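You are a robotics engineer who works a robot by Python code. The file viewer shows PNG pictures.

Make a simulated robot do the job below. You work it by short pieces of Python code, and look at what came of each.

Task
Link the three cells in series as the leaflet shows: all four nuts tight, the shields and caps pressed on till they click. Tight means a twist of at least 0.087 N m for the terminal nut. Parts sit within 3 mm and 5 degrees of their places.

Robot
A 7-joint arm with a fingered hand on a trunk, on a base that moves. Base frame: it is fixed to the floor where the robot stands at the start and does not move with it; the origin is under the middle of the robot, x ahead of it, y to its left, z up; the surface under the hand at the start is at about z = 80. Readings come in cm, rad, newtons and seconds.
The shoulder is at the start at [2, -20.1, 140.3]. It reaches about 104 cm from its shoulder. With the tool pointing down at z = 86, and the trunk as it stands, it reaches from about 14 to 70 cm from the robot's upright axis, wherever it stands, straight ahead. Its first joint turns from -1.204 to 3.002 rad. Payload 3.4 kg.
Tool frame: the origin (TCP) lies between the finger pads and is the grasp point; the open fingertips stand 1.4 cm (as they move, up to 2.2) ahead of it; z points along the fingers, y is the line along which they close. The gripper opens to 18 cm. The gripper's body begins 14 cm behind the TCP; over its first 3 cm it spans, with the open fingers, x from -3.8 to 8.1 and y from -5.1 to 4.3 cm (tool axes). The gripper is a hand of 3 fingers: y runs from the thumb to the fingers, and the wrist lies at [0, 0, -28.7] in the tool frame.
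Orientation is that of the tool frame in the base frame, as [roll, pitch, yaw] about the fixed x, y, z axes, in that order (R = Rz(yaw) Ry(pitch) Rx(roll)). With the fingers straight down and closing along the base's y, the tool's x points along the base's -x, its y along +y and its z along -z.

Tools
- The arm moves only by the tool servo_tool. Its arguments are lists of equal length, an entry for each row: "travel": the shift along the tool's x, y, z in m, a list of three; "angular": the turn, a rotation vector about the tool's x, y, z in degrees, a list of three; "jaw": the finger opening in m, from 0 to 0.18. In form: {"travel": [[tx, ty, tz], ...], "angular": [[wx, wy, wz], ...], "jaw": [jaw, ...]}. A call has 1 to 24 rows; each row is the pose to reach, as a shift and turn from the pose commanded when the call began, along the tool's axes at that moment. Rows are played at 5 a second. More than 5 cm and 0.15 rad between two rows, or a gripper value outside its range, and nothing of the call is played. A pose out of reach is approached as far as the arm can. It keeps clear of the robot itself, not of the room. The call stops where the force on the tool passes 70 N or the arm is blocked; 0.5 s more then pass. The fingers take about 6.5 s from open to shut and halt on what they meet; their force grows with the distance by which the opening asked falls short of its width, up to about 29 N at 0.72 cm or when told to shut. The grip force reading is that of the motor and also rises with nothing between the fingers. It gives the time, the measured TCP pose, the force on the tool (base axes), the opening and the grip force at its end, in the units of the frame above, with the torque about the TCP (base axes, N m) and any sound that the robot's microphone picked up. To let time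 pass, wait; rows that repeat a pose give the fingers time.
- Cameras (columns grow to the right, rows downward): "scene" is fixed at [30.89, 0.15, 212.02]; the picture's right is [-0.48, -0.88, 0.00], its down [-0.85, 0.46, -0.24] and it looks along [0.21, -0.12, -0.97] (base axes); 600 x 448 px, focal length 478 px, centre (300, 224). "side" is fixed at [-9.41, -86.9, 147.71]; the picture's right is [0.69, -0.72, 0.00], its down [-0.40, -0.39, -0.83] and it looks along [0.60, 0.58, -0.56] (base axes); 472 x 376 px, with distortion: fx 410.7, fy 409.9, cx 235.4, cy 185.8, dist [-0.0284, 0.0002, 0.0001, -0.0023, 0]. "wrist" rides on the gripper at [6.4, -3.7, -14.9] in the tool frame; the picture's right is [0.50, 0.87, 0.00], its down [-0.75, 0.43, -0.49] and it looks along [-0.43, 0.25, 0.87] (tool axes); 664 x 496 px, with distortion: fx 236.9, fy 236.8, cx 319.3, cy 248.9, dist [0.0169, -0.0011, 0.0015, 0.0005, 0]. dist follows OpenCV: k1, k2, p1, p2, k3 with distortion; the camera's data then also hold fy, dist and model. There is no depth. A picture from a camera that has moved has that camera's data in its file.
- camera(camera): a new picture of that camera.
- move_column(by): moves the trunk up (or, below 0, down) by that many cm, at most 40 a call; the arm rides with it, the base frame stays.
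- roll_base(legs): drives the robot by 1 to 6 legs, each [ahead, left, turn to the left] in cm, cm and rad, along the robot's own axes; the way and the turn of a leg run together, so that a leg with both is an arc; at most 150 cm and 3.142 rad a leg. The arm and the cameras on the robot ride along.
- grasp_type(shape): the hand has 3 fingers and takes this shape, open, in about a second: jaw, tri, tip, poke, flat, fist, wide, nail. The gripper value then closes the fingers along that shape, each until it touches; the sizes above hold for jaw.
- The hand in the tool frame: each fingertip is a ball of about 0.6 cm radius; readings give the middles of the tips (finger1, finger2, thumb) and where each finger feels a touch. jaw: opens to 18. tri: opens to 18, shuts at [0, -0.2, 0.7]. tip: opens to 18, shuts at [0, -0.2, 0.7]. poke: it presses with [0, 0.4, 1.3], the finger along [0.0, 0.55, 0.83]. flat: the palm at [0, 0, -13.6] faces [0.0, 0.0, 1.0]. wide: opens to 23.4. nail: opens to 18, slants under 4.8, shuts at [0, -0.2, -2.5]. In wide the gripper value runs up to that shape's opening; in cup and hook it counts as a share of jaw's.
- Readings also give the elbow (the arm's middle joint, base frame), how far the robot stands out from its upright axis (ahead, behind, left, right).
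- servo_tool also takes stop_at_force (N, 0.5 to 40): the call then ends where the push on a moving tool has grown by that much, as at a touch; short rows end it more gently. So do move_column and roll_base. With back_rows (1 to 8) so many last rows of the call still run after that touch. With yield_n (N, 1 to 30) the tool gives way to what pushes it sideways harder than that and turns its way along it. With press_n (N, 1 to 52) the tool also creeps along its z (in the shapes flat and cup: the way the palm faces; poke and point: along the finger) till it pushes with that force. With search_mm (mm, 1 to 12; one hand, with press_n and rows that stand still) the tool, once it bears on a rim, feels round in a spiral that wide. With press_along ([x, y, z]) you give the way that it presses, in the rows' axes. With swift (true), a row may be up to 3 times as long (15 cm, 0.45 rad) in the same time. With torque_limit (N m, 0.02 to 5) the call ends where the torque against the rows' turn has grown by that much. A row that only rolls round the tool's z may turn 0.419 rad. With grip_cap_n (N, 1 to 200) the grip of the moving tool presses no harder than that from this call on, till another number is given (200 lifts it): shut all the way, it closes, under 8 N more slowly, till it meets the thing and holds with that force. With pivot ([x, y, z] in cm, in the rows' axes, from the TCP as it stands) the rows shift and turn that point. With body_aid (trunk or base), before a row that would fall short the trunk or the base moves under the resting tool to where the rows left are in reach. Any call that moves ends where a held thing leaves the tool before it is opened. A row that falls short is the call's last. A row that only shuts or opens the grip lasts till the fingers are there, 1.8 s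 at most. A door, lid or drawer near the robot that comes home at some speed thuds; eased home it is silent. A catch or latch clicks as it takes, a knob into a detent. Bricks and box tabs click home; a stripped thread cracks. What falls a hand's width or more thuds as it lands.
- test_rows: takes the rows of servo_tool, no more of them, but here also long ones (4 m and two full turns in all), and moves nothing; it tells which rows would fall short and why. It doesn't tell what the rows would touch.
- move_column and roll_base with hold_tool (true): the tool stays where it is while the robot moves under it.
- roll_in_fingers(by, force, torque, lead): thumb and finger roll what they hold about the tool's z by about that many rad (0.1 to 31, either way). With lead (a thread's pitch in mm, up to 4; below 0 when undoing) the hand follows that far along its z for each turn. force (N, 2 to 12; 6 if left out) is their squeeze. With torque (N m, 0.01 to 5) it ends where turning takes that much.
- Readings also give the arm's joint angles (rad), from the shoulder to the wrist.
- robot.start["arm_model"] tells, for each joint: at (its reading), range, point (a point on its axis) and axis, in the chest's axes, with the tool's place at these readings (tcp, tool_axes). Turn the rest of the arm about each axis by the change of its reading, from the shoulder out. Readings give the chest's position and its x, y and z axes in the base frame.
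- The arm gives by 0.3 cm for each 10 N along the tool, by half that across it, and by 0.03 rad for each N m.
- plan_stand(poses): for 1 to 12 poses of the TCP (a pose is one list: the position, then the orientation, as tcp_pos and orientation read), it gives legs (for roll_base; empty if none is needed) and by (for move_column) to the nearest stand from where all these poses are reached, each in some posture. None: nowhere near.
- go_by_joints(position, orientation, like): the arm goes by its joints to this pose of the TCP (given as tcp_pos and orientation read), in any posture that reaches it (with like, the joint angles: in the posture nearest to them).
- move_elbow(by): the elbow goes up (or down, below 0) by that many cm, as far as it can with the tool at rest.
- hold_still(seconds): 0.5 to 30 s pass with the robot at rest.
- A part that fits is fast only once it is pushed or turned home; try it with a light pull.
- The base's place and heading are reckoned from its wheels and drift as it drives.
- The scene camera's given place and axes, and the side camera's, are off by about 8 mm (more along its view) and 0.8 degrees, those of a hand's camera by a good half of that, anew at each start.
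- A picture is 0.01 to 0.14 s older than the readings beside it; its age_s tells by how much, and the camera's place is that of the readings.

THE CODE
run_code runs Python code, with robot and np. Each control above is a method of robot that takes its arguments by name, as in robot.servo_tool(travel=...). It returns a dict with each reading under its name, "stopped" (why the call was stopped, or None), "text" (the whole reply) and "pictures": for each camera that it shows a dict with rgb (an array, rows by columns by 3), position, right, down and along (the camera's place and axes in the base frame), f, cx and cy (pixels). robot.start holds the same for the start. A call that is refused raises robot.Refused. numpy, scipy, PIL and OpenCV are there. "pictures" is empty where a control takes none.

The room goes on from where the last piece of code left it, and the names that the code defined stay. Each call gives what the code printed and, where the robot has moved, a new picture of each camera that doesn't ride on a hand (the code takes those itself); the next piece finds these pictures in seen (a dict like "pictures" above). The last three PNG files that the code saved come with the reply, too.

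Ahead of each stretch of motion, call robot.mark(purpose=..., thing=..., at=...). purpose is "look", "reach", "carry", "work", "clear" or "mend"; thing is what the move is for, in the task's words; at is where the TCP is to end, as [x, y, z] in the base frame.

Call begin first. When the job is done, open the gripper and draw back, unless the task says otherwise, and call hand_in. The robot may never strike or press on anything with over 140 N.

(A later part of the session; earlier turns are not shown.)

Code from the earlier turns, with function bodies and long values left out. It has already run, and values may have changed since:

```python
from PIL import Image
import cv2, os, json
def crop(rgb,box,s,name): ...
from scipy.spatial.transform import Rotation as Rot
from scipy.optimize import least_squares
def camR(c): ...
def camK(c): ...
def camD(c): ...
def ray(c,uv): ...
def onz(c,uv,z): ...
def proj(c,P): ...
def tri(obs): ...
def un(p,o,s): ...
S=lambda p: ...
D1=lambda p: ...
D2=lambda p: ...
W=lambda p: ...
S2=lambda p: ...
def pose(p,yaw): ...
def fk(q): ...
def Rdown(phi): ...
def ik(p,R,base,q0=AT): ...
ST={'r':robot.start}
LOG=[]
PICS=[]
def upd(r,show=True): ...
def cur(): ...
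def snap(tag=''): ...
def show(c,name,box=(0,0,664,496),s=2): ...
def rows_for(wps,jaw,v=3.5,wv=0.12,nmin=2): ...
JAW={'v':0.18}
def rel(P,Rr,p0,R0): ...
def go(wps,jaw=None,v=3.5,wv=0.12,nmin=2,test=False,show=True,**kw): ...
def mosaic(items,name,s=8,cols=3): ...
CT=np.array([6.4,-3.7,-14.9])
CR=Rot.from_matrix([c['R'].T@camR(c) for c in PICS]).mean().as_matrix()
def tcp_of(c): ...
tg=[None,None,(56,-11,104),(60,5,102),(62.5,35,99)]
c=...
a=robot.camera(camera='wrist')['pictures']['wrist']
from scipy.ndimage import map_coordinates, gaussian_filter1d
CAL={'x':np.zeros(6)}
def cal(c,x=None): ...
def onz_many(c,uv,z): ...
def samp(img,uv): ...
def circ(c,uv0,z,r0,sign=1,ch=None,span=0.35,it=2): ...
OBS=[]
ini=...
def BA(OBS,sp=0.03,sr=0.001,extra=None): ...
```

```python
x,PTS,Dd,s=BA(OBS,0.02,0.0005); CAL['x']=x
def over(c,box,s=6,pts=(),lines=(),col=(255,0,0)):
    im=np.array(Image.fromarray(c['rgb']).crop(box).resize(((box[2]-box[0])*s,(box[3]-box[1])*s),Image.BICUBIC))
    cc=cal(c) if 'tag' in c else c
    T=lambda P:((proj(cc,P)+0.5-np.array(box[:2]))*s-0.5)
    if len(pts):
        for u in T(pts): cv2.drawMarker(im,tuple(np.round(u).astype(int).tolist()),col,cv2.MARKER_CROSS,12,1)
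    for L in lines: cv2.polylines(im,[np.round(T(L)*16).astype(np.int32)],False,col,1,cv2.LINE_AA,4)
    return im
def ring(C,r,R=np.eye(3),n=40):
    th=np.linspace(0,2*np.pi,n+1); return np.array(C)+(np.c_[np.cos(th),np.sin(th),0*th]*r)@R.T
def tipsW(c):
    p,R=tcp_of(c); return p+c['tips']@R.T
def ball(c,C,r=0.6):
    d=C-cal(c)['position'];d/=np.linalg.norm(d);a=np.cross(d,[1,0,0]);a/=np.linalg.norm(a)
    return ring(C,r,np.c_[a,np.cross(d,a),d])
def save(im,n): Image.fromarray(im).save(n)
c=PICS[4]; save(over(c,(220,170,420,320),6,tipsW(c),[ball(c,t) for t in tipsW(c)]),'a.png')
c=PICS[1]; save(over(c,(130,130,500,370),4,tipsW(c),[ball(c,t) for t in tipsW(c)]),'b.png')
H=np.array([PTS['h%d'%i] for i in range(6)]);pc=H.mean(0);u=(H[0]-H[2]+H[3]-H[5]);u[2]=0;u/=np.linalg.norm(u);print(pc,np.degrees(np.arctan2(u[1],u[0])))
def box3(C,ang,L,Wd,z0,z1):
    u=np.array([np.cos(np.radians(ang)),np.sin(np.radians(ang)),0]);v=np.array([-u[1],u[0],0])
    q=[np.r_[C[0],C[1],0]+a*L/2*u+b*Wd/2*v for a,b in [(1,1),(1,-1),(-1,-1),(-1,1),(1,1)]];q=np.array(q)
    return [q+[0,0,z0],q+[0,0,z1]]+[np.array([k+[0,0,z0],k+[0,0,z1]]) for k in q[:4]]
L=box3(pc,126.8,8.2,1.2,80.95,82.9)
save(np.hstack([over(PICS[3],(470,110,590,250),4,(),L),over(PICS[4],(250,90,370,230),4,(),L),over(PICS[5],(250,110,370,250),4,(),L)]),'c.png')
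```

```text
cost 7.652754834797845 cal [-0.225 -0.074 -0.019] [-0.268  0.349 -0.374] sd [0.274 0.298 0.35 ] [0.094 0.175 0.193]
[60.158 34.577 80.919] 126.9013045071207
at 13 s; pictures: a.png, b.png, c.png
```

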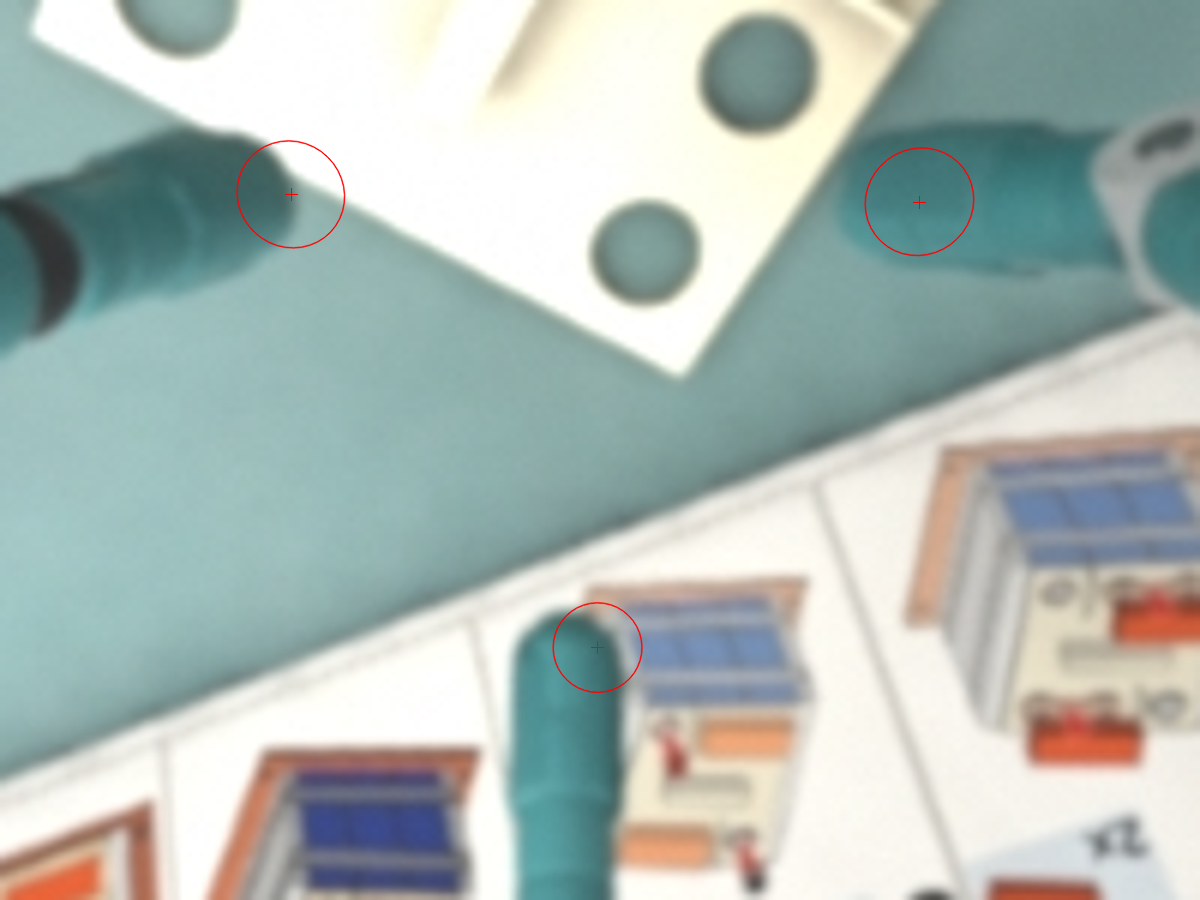

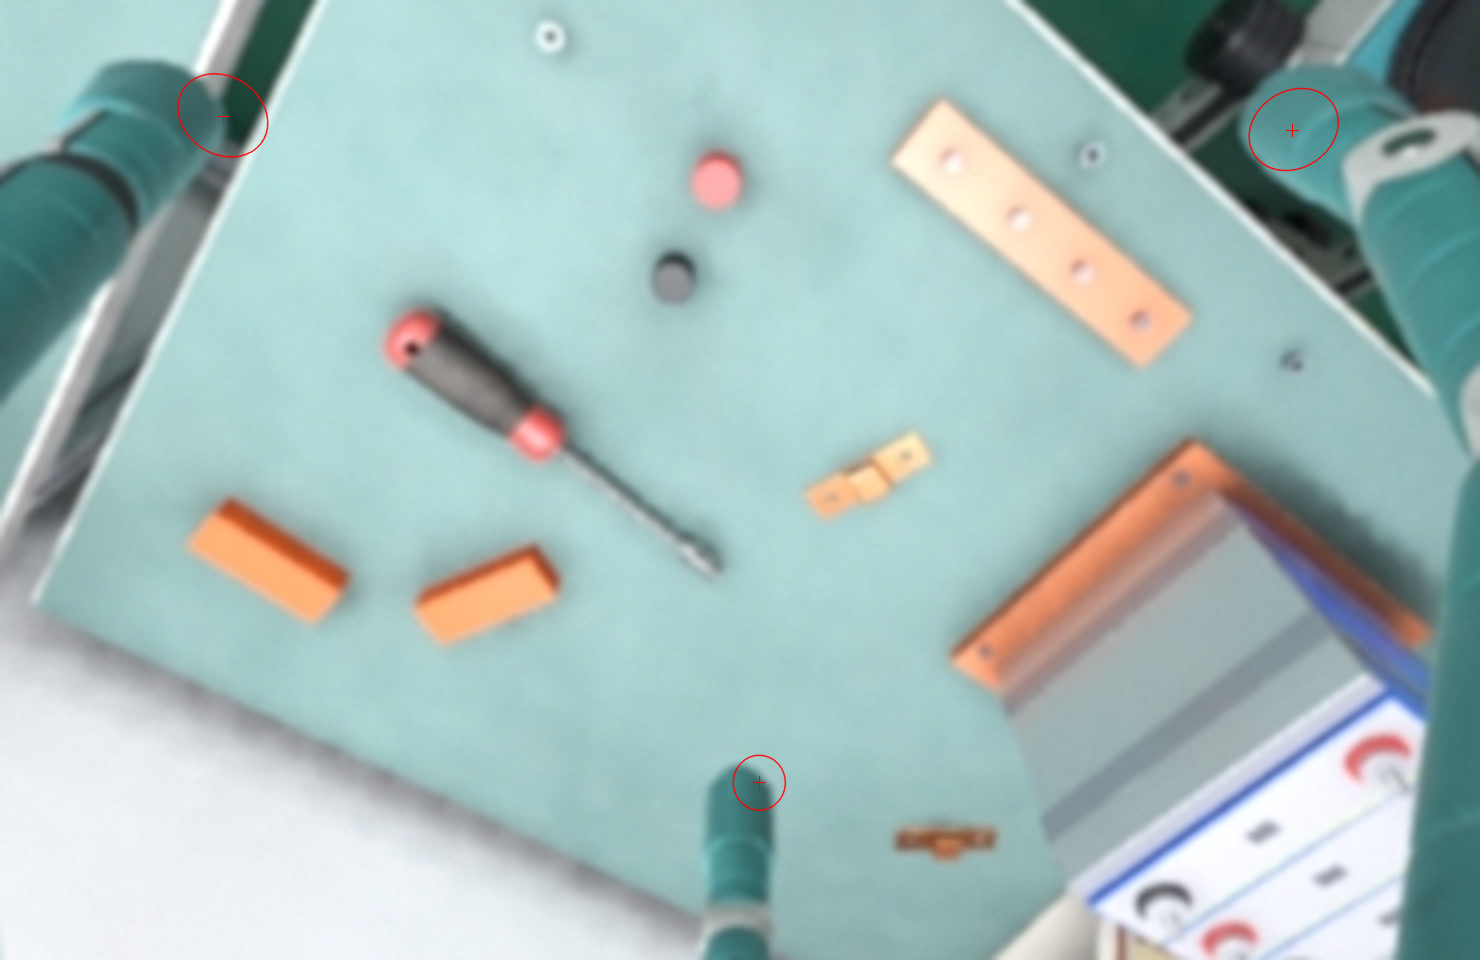

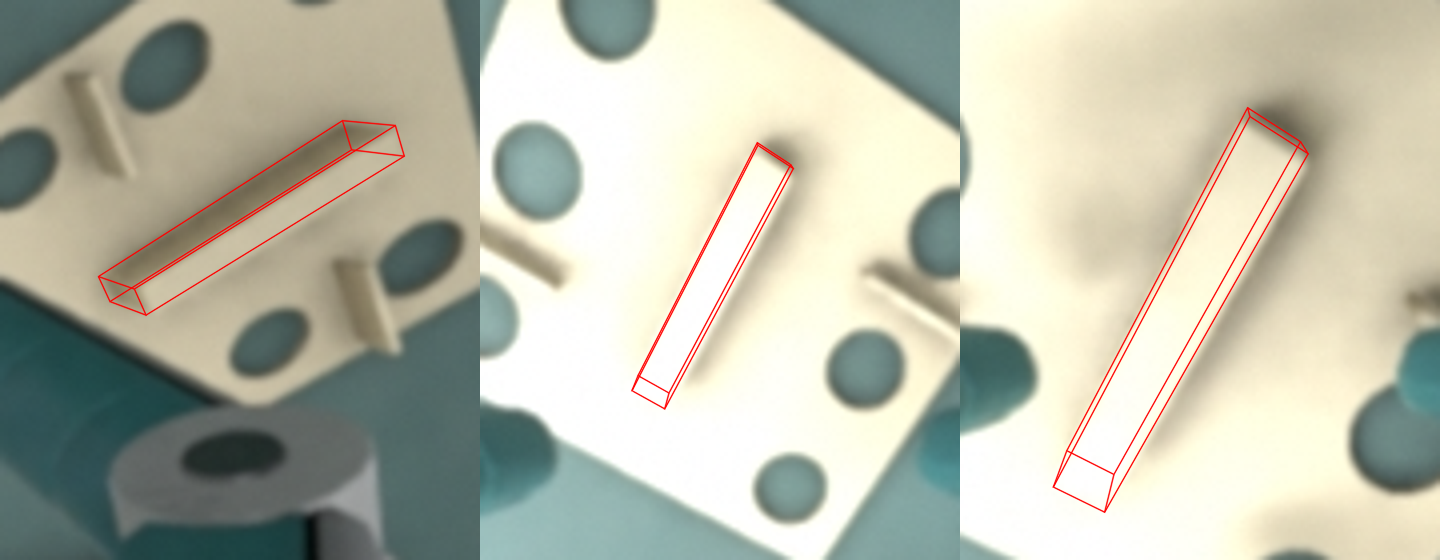

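```python
def toolcam(x):
    d={k:PICS[1][k] for k in ('f','fy','cx','cy','dist')}; Rc=Rot.from_rotvec(x[3:6]).as_matrix()@CR
    d['position']=CT+x[:3]; d['right'],d['down'],d['along']=Rc.T; return d
A4=lambda p:un(p,(220,170),6); A1=lambda p:un(p,(130,130),4)
TE=[(9.6,A1((1240,122)),A1((739,764)),A1((224,113))),(8.08,W((835,346)),W((629,620)),W((419,342))),(6.62,W((790,370)),W((628,593)),W((465,369))),(4.14,A4((836,202)),A4((566,611)),A4((297,199)))]
DIRS=np.array([[np.cos(np.pi/6),0.5,0],[-np.cos(np.pi/6),0.5,0],[0,-1,0]])
def extra(x,P):
    c=toolcam(x);res=[];rad=[]
    for r,*e in TE:
        for j in range(3):
            C=DIRS[j]*r+[0,0,0.72]; d=C-c['position'];d/=np.linalg.norm(d);a=np.cross(d,[1,0,0]);a/=np.linalg.norm(a)
            uv=proj(c,ring(C,0.6,np.c_[a,np.cross(d,a),d],120)); m=proj(c,C)[0]
            if j==0: rad.append((e[j][0]-uv[:,0].min())/15);res.append((e[j][1]-m[1])/2.5)
            if j==1: rad.append((e[j][1]-uv[:,1].min())/12);res.append((e[j][0]-m[0])/0.4)
            if j==2: rad.append(-(e[j][0]-uv[:,0].max())/15);res.append((e[j][1]-m[1])/2.5)
    rad=np.array(rad); extra.rad=rad
    return np.r_[res,(rad-rad.mean())/0.05,rad.mean()/0.07]
x,PTS,Dd,s=BA(OBS,0.02,0.0005,extra); CAL['x']=x
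print(extra(x,PTS),extra.rad)
for k,v in PTS.items(): print(k,v)
H=np.array([PTS['h%d'%i] for i in range(6)]);pc=H.mean(0);u=(H[0]-H[2]+H[3]-H[5]);print(pc,np.degrees(np.arctan2(u[1],u[0])))
c=PICS[4];p,R=tcp_of(c)
save(over(c,(0,0,664,496),2,tipsW(c),[ball(c,t) for t in tipsW(c)]+[np.array([p+R@(DIRS[1]*r+[0,0,z]) for r,z in [(4,0.7),(6,-5),(6,-10),(4,-13)]])]),'a.png')
```

```text
cost 16.06814536244039 cal [-0.078  0.393  0.467] [-0.274  0.197 -0.161] sd [0.063 0.038 0.122] [0.085 0.164 0.068]
[ 0.333 -0.403 -0.329  0.119 -0.719 -0.521  0.173 -1.65   0.076  0.102 -0.223 -0.06  -0.466 -1.313 -0.798  1.615  1.274  0.664  0.929  0.319 -0.11
  0.181 -0.416 -1.878  0.541] [ 0.015 -0.028 -0.002  0.119  0.102  0.071  0.084  0.054  0.032  0.047  0.017 -0.056]
bFL [66.39   4.827 81.385]
bFR [ 64.11  -15.371  81.013]
bNL [50.569  6.896 81.445]
bNR [ 48.062 -13.444  81.173]
h0 [52.59  35.317 80.57 ]
h1 [55.559 31.301 80.526]
h2 [58.539 27.274 80.508]
h3 [62.357 42.552 80.537]
h4 [65.352 38.543 80.453]
h5 [68.411 34.503 80.252]
l1b [ 55.207 -27.454  80.255]
nutA [ 39.578 -12.609  80.089]
p1 [ 41.962 -21.685  81.189]
p2 [ 41.45  -26.159  81.189]
tFL [64.025  0.006 97.909]
tFM [63.426 -4.972 97.874]
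tFR [62.855 -9.964 97.84 ]
tNM [51.272 -3.497 97.973]
tNR [50.668 -8.486 97.914]
[60.468 34.915 80.474] 126.71906694309385
at 13 s; pictures: a.png
```

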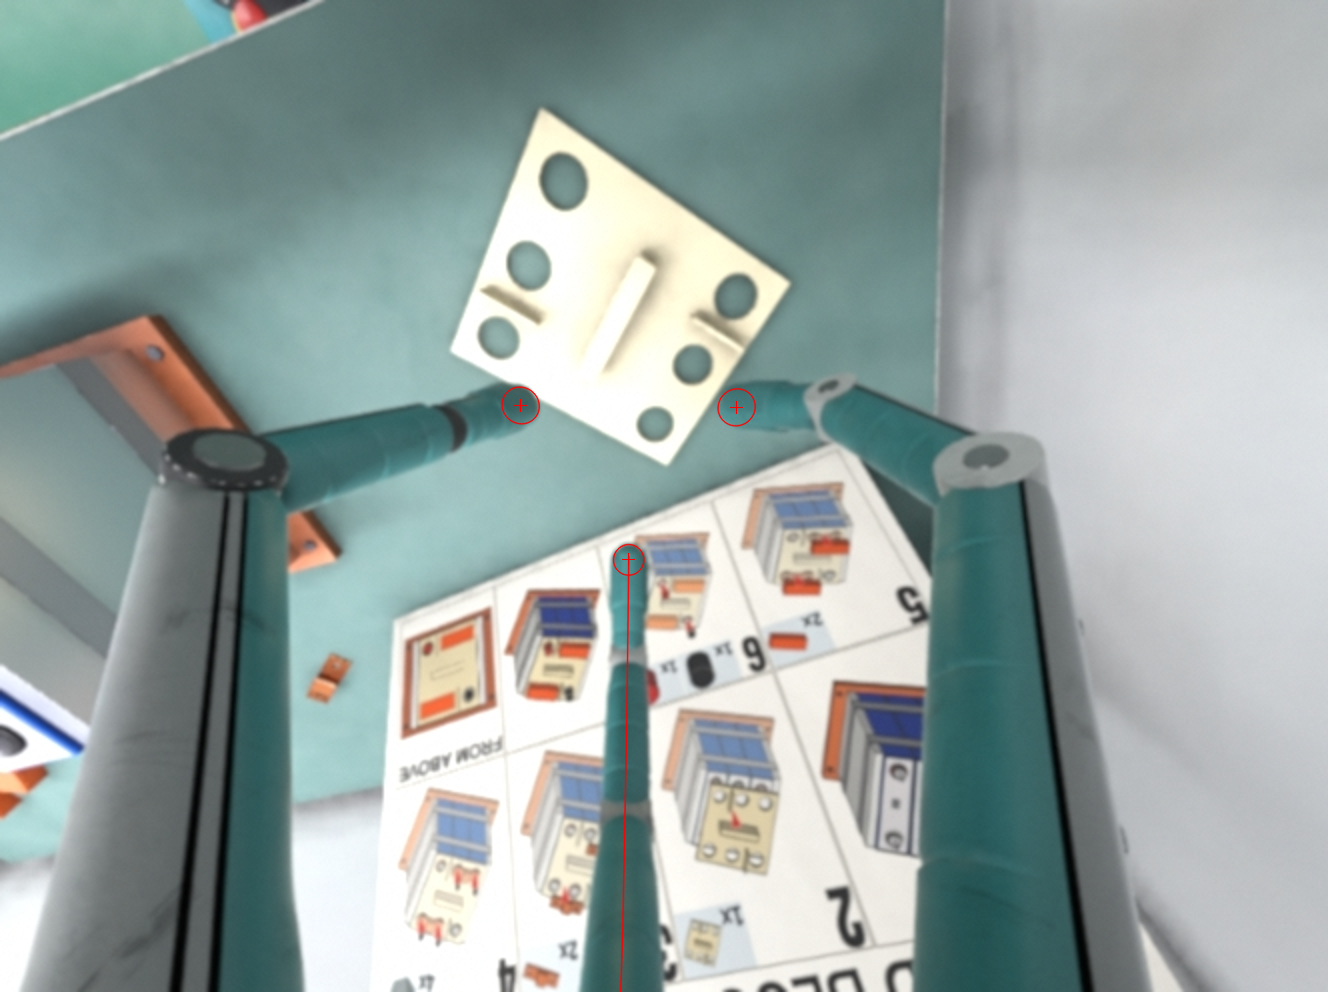

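```python
def cur():
    return tcp_of(robot.camera(camera='wrist')['pictures']['wrist'])
def upd(r,show=True):
    if 'tcp_pos' in r: ST['r']=r
    LOG.append({k:v for k,v in r.items() if k!='pictures'})
    if show: print('; '.join(l for l in r['text'].split('\n') if not l.startswith(('trunk','stands','chest','robot x','orientation','joints allow'))),'\n--')
    return r
def snap(tag=''):
    c=dict(robot.camera(camera='wrist')['pictures']['wrist']); p,R=tcp_of(c)
    c.update(tag=tag,p=p,R=R,tips=np.array(ST['r']['fingertips']),base=ST['r']['robot x, y, heading'],shape=ST['r']['shape']);PICS.append(c)
    print('pic',len(PICS)-1,tag,p,np.degrees(Rot.from_matrix(R).as_euler('xyz'))); return c
robot.mark(purpose='reach',thing='cover plate',at=[60.8,35.15,82.3])
upd(robot.move_elbow(by=13))
go([((60.9,35.15,84.6),126.8),((60.79,35.15,82.3),126.8)],jaw=0.04,v=1.2)
c=snap('plate3'); show(c,'a.png')
```

```text
time: 14.7; tcp_pos: [62.6, 34.98, 86.04]; ft_force: [0.0, 0.6, 0.4]; torque: [0.01, -0.03, 0.02]; gripper_width: 6.92; grasp_force: 0.0; shape: jaw; fingertips: [[3.59, 2.09, 0.67], [-3.63, 2.09, 0.7], [0.01, -4.1, 0.86]]; joint angles: [1.457, -0.117, -1.745, 1.457, 1.443, -1.4, 0.963]; elbow: [53.21, -0.32, 121.23] 
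--
time: 16.3; tcp_pos: [60.71, 35.13, 82.29]; ft_force: [-0.7, 0.1, -0.4]; torque: [0.04, 0.0, 0.0]; gripper_width: 3.92; grasp_force: 0.0; shape: jaw; fingertips: [[2.25, 1.35, 0.7], [-2.27, 1.27, 0.72], [0.02, -2.63, 0.86]]; joint angles: [1.405, -0.124, -1.799, 1.471, 1.395, -1.349, 1.002]; elbow: [53.08, -0.16, 119.35] 
--
pic 6 plate3 [60.712 35.157 82.303] [179.716  -0.049 126.473]
at 16 s; pictures: scene, side, a.png
```

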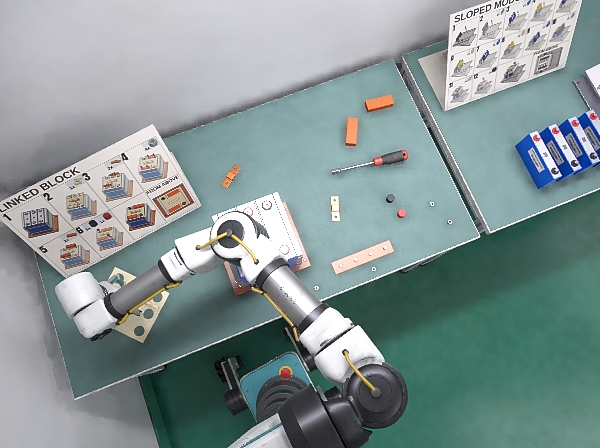

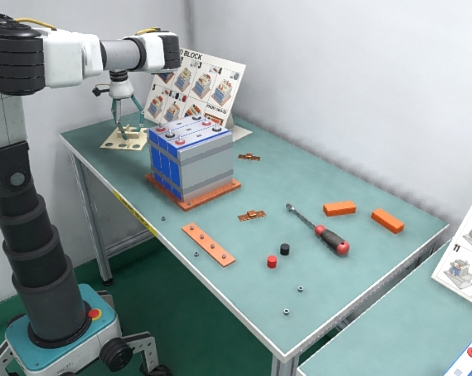

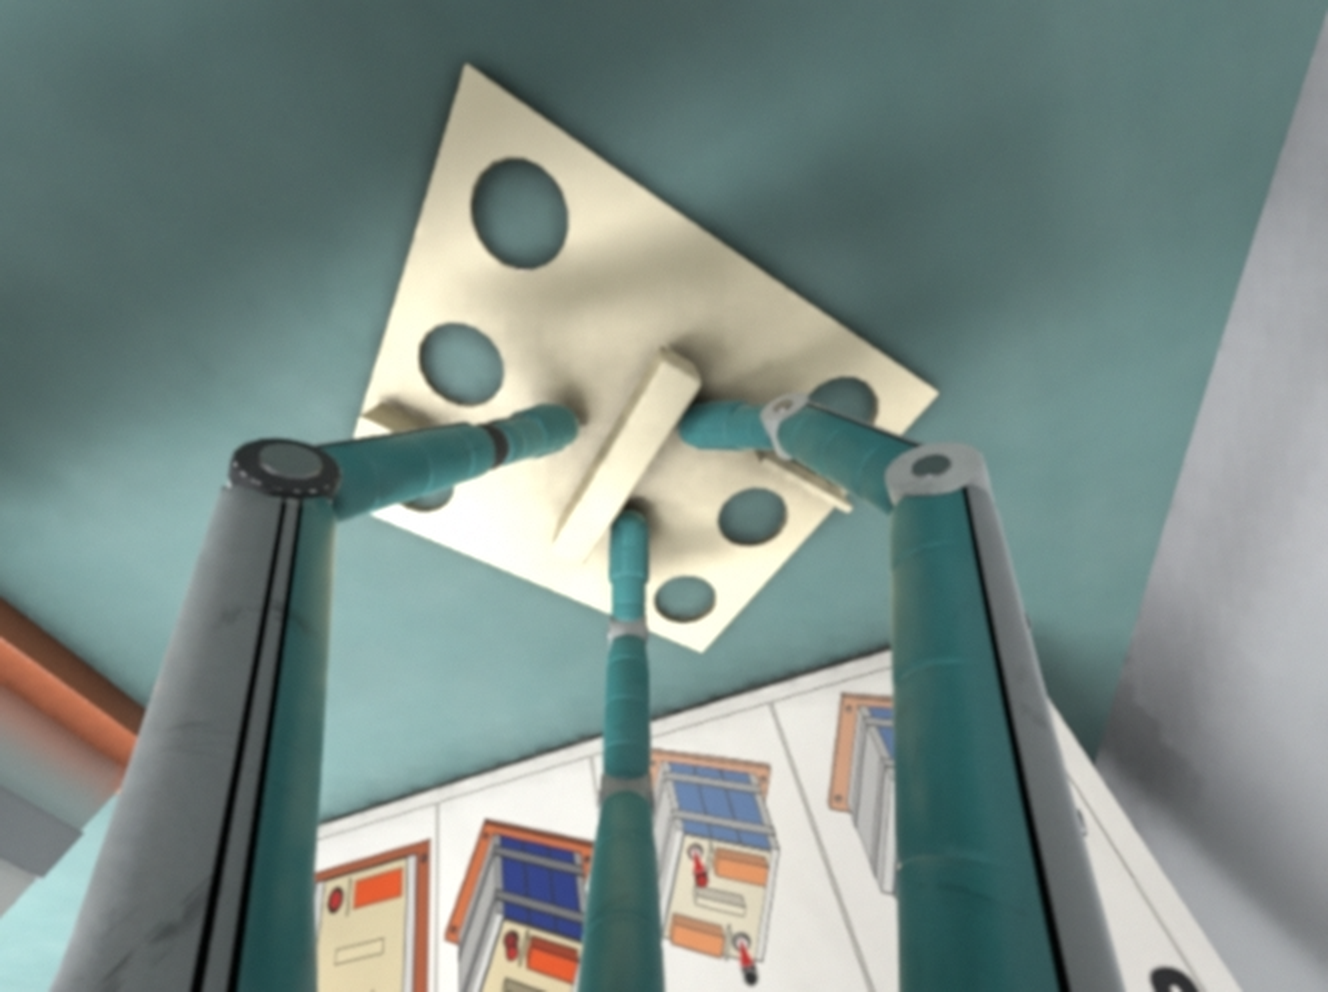

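```python
def addobs(i,names,r0=1.38,sig=0.4):
    c=cal(PICS[i])
    for k in names:
        uv,C,r,e=circ(c,proj(c,PTS[k])[0],PTS[k][2],r0,1,(0,1,0) if k[0]=='t' else (1,0,0))
        print(k,C,C-PTS[k],round(r,3),round(e,3)); OBS.append((i,k,uv,sig))
addobs(6,['h0','h1','h4','h5'])
def grip(jaw,n=2,**kw):
    JAW['v']=jaw
    return upd(robot.servo_tool(travel=[[0,0,0]]*n,angular=[[0,0,0]]*n,jaw=[jaw]*n,**kw))
grip(0.0,3,grip_cap_n=15)
c=snap('plategrip'); show(c,'a.png')
```

```text
h0 [52.643 35.314 80.57 ] [ 0.053 -0.003  0.   ] 1.395 0.003
h1 [55.615 31.29  80.526] [ 0.056 -0.011  0.   ] 1.397 0.001
h4 [65.453 38.558 80.453] [0.101 0.015 0.   ] 1.388 0.002
h5 [68.585 34.481 80.252] [ 0.173 -0.022  0.   ] 1.395 0.005
time: 18.9; tcp_pos: [60.72, 35.14, 82.25]; ft_force: [0.7, -0.5, 0.0]; mean force: [0.17, 0.01, 0.11]; torque: [-0.03, -0.02, -0.01]; gripper_width: 1.53; grasp_force: 15.3; shape: jaw; fingertips: [[0.7, 0.49, 0.44], [-0.21, 0.55, 0.57], [-0.01, -1.63, 0.65]]; touch: [[0.52, 0.17, 0.55], [-0.07, 0.27, 0.64], [-0.04, -1.14, 0.7]]; joint angles: [1.405, -0.124, -1.799, 1.471, 1.393, -1.349, 1.002]; elbow: [53.08, -0.16, 119.35] 
--
pic 7 plategrip [60.717 35.168 82.276] [179.7    -0.037 126.48 ]
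at 19 s; pictures: scene, side, a.png
```

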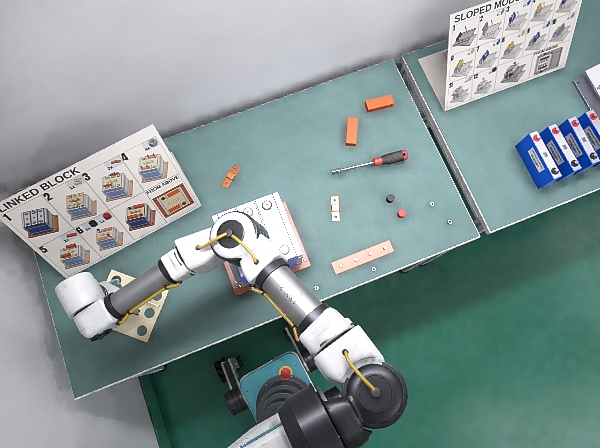

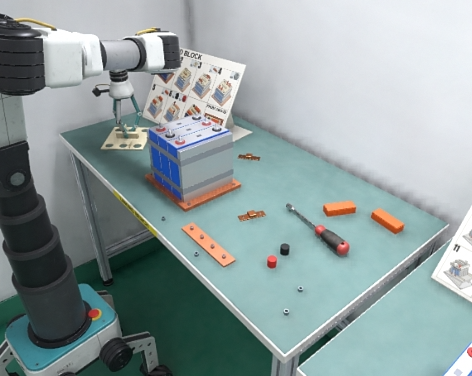

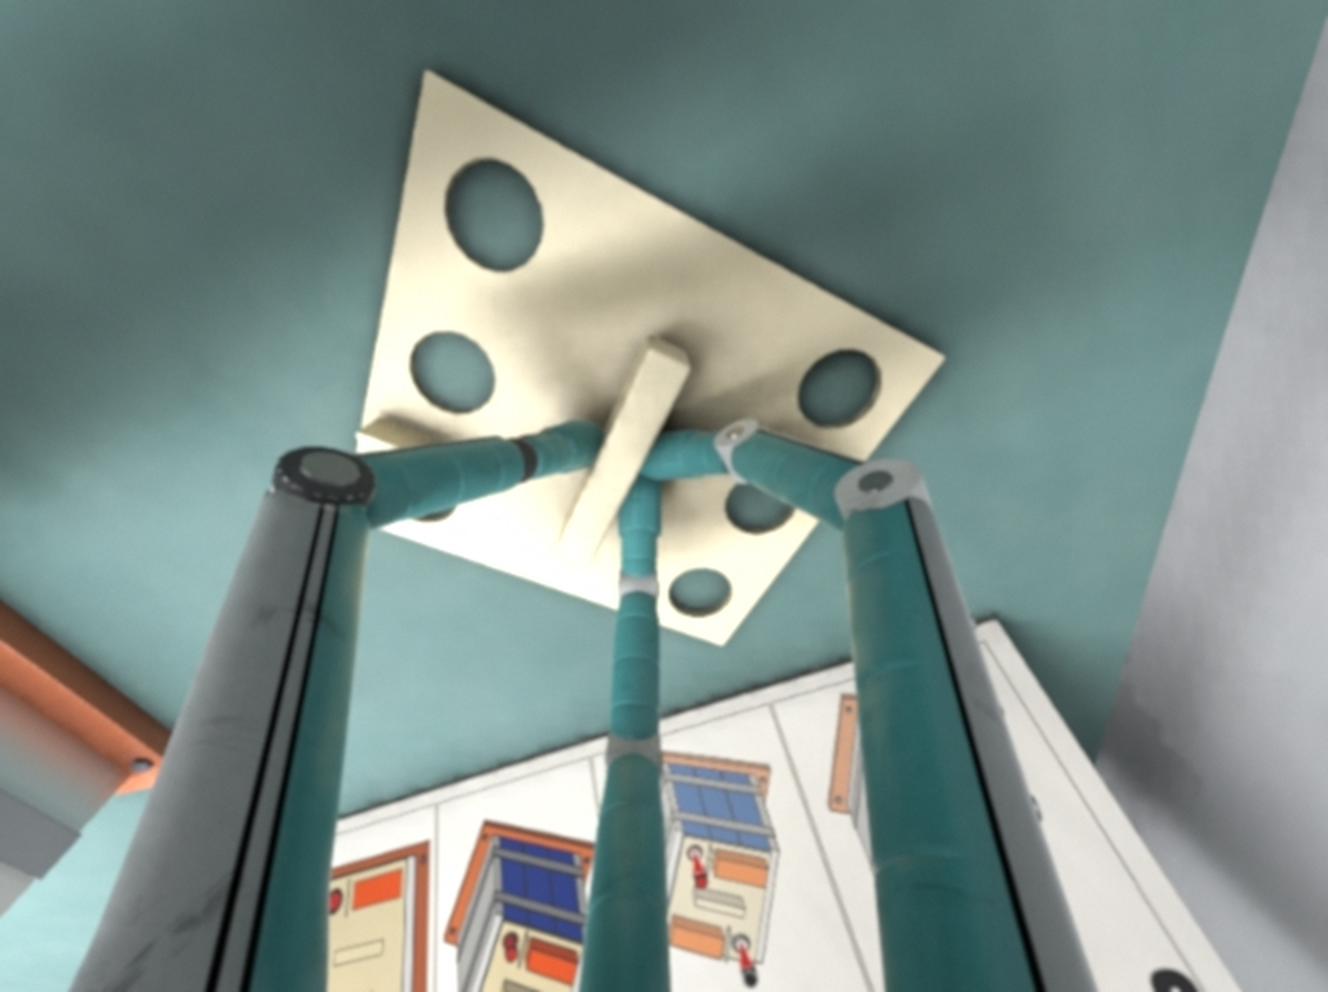

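```python
def zon(c,uv,xy):
    o,d=ray(cal(c),uv); t=np.dot(np.array(xy[:2])-o[:2],d[:2])/np.dot(d[:2],d[:2]); P=o+t*d; return P[2],np.linalg.norm(P[:2]-xy[:2])
print(zon(PICS[3],W((141,165)),PTS['tNR']),zon(PICS[3],W((321,182)),PTS['tNM']))
BC=(PTS['tFM']+PTS['tNM'])/2; print(BC)
robot.mark(purpose='carry',thing='cover plate',at=[57.8,-4.3,99.9])
go([((60.6,35.1,88),126.5),((59.5,31,101),120),((58.5,18,104),105),((57.85,-4.3,103.2),79)],v=3.0,wv=0.08)
c=snap('plateover'); show(c,'a.png')
```

```text
(np.float64(99.75501328997164), np.float64(0.03767017751943498)) (np.float64(99.8446668378462), np.float64(0.03845222327165543))
[57.349 -4.234 97.923]
time: 23.5; tcp_pos: [58.12, -4.37, 103.42]; ft_force: [0.1, 0.2, -0.2]; torque: [-0.03, -0.02, 0.02]; gripper_width: 1.5; grasp_force: 15.1; shape: jaw; fingertips: [[0.8, 0.26, 0.52], [-0.18, 0.45, 0.58], [0.0, -1.72, 0.65]]; touch: [[0.74, 0.04, 0.46], [-0.19, 0.16, 0.77], [0.0, -1.43, 0.69]]; joint angles: [1.695, 0.922, -1.527, 2.293, 1.698, -1.634, 1.567]; elbow: [41.48, -36.49, 129.92] 
--
pic 8 plateover [ 58.18   -4.491 103.36 ] [-179.904    0.232   79.291]
at 24 s; pictures: scene, side, a.png
```

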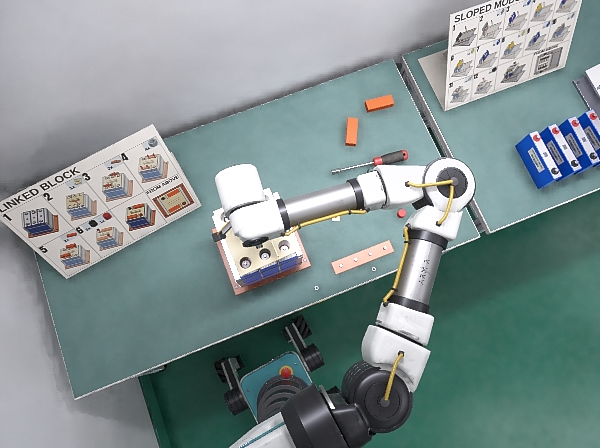

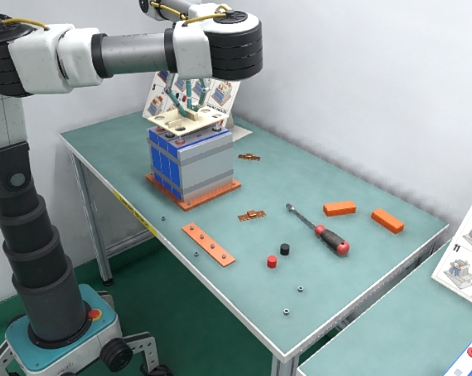

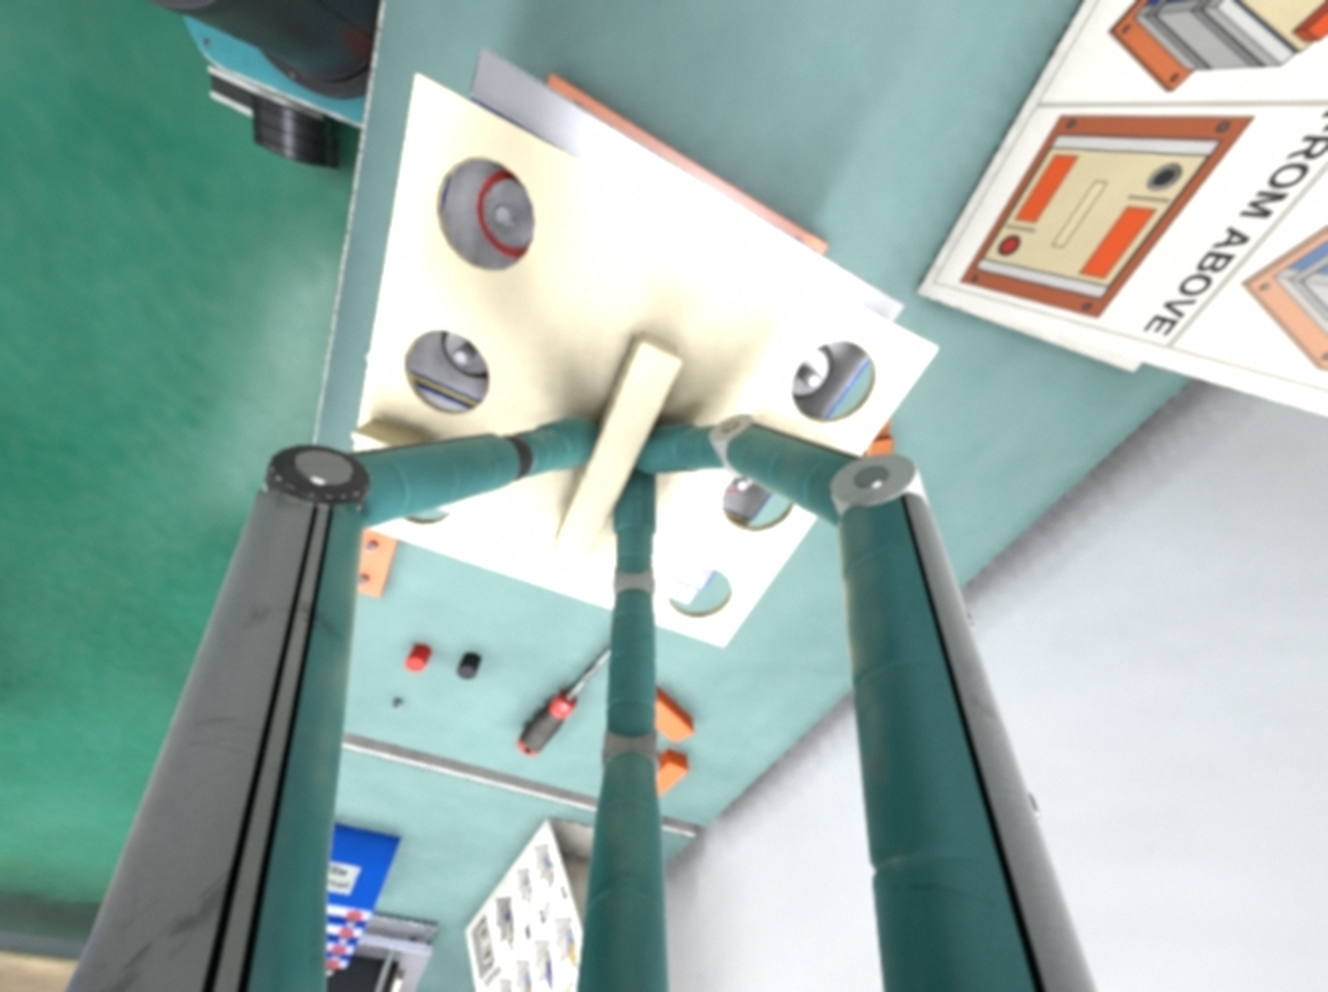

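```python
def Rz(a): return Rot.from_euler('z',a,degrees=True).as_matrix()
c6=cal(PICS[6]); Hm={'h0':(5,6.1,0),'h1':(0,6.1,0),'h2':(-5,6.1,0),'h3':(5,-6.1,0),'h4':(0,-6.1,0),'h5':(-5,-6.1,0)}
ctr=(onz(c6,[o[2] for o in OBS if o[:2]==(6,'h1')][0],80.5)+onz(c6,[o[2] for o in OBS if o[:2]==(6,'h4')][0],80.5))/2
for o in OBS:
    if o[0]==6: print(o[1],Rz(126.7).T@(onz(c6,o[2],80.5)-ctr))
CM=[Rz(126.7).T@(onz(c6,W(p),80.5)-ctr) for p in [(466,62),(940,392),(704,652)]];print(CM)
c=cal(PICS[8]);mp=list(CM);ip=[W((415,72)),W((939,347)),W((723,647))];sg=[1,1,1]
for k,p in [('h0',(487,213)),('h1',(447,371)),('h3',(834,381)),('h4',(757,502)),('h5',(700,593))]:
    uv,C,r,e=circ(c,W(p),101.5,1.39,1,(1,0,-0.5),0.25);print(k,uv,C,r,e)
    mp.append(Hm[k]);ip.append(uv);sg.append(0.3 if k in('h0','h1','h3') else 1)
def pnp(c,mp,ip,sg,p0,yaw):
    f=lambda x:((proj(c,np.array(mp)@Rot.from_euler('xyz',x[3:],degrees=True).as_matrix().T+x[:3])-np.array(ip))/np.array(sg)[:,None]).ravel()
    s=least_squares(f,np.r_[p0,0,0,yaw],loss='soft_l1');print(s.x,s.fun);return s.x
pp=pnp(c,mp,ip,sg,(57.4,-4.2,101.5),83)
BA_=83.25
def TERM(BC,a): 
    return {n:BC+Rz(a)@np.array(v) for n,v in dict(NL=(5.0,6.11,0),NM=(0,6.11,0),NR=(-5.0,6.11,0),FL=(5.0,-6.11,0),FM=(0,-6.11,0),FR=(-5.0,-6.11,0)).items()}
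T=TERM(BC,BA_)
for k in T:
    if 't'+k in PTS: print(k,T[k]-PTS['t'+k])
def termlines(T): return [ring(t,1.36) for t in T.values()]+[ring(t+[0,0,1.85],0.3) for t in T.values()]
save(np.hstack([over(PICS[8],(190,60,280,220),8,(),termlines(T),(0,255,0)),over(PICS[8],(350,140,440,300),8,(),termlines(T),(0,255,0))]),'a.png')
save(over(PICS[3],(50,50,290,290),5,(),termlines(T),(0,255,0)),'b.png')
```

```text
h0 [5.018 6.091 0.   ]
h1 [0.011 6.105 0.   ]
h4 [-0.011 -6.105  0.   ]
h5 [-4.997 -6.066  0.   ]
[array([7.461, 8.591, 0.   ]), array([ 7.419, -8.66 ,  0.   ]), array([-7.298, -8.615,  0.   ])]
h0 [242.908 108.299] [ 51.852   1.169 101.5  ] 1.389176937575005 0.01202438410186435
h1 [223.343 186.715] [ 51.425  -3.871 101.5  ] 1.40058155563702 0.013977352664849008
h3 [416.146 191.353] [ 64.06   0.24 101.5 ] 1.3810902819553206 0.012533708509295027
h4 [379.    249.751] [ 63.744  -4.82  101.5  ] 1.3965597657769424 0.00917815262063404
h5 [349.301 296.017] [ 63.387  -9.976 101.5  ] 1.3969325440147229 0.012221145919164789
[ 57.552  -4.277 101.681  -0.362   1.641  85.67 ] [ 1.022 -0.785  0.637  0.355  1.362 -0.27  -0.292  0.034  0.145  0.107 -0.525 -0.036 -0.153  0.112  0.251  0.256]
NM [ 0.01  -0.019 -0.05 ]
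NR [0.026 0.005 0.009]
FL [-0.02   0.007  0.014]
FM [-0.01   0.019  0.05 ]
FR [-0.025  0.046  0.083]
at 24 s; pictures: a.png, b.png
```

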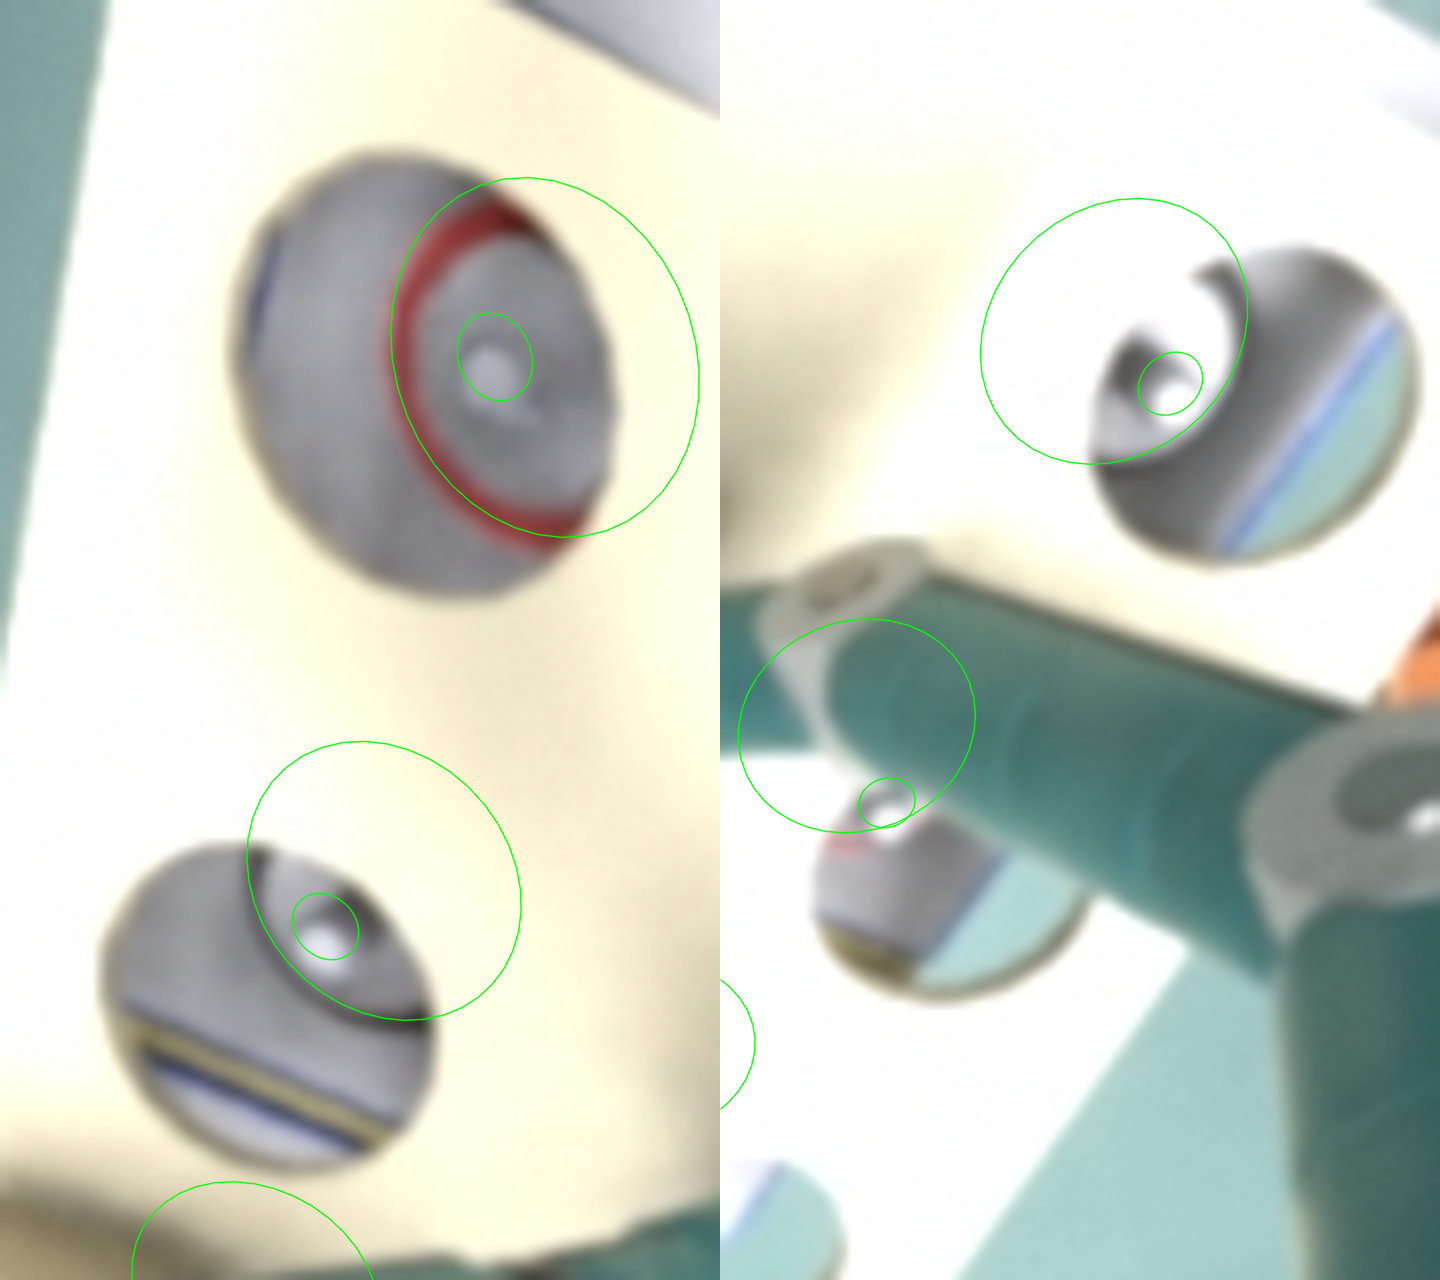

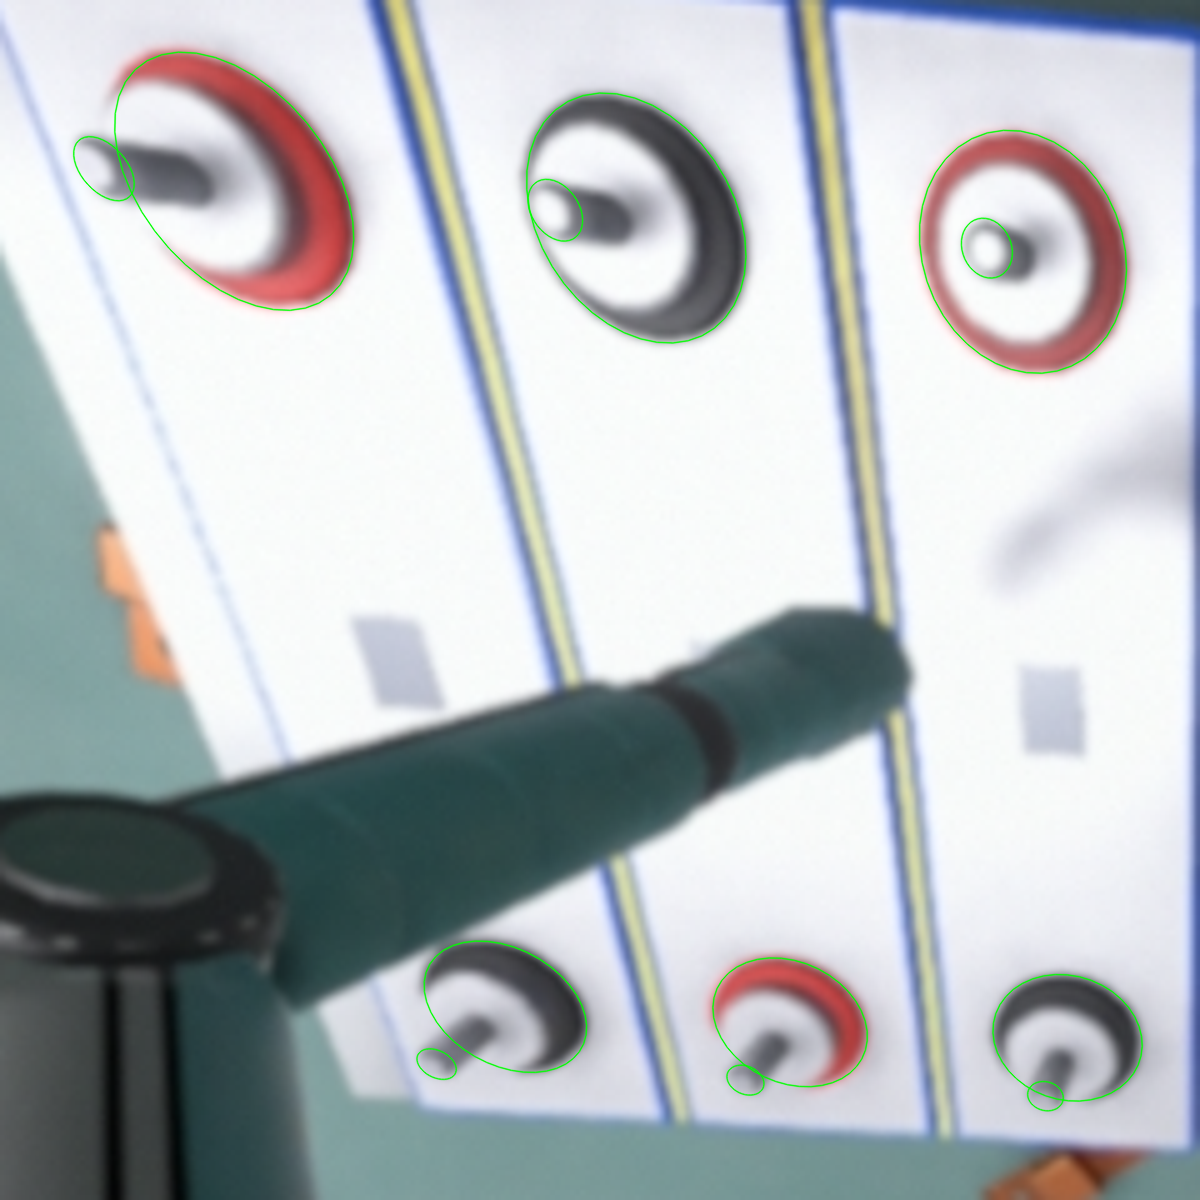

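```python
c=cal(PICS[8]); dd=[]
for k,uv in dict(NL=un((492,373),(190,60),8),NM=un((322,944),(190,60),8),FL=un((456,398),(350,140),8),FM=un((169,816),(350,140),8)).items():
    d=onz(c,uv,99.8)-T[k];print(k,d);dd.append(d); OBS.append((8,'s'+k,np.array(uv),0.6))
for k,p in dict(NR=(100,168),NM=(552,209),NL=(985,248)).items(): OBS.append((3,'s'+k,np.array(un(p,(50,50),5)),0.5))
tgt=BC+np.r_[np.mean(dd,0)[:2]*0.8,0]
def tcp_for(objpose,p,R,tp,tyaw):
    Ro=Rot.from_euler('xyz',objpose[3:],degrees=True).as_matrix(); dR=Rz(tyaw)@Ro.T
    return np.array(tp)+dR@(p-objpose[:3]),dR@R
p1,R1=tcp_for(pp,PICS[8]['p'],PICS[8]['R'],[tgt[0],tgt[1],99.1],BA_);print(p1)
go([(p1,R1)],v=0.8)
c=snap('platelow'); show(c,'a.png',(160,20,500,340),4)
```

```text
NL [ 0.005 -0.112  1.877]
NM [-0.001 -0.159  1.877]
FL [ 0.107 -0.097  1.877]
FM [ 0.079 -0.124  1.877]
[ 58.011  -4.622 100.769]
time: 24.9; tcp_pos: [57.83, -4.47, 100.79]; ft_force: [0.4, -0.4, -0.4]; torque: [-0.03, 0.0, -0.03]; gripper_width: 1.5; grasp_force: 15.3; shape: jaw; fingertips: [[0.8, 0.26, 0.52], [-0.18, 0.45, 0.58], [0.0, -1.72, 0.65]]; touch: [[0.67, -0.07, 0.52], [-0.22, 0.04, 0.82], [0.05, -1.5, 0.71]]; joint angles: [1.641, 0.951, -1.543, 2.306, 1.648, -1.576, 1.587]; elbow: [40.56, -37.19, 128.65] 
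--
pic 9 platelow [ 57.879  -4.545 100.704] [-178.981   -1.601   76.808]
at 25 s; pictures: scene, side, a.png
```

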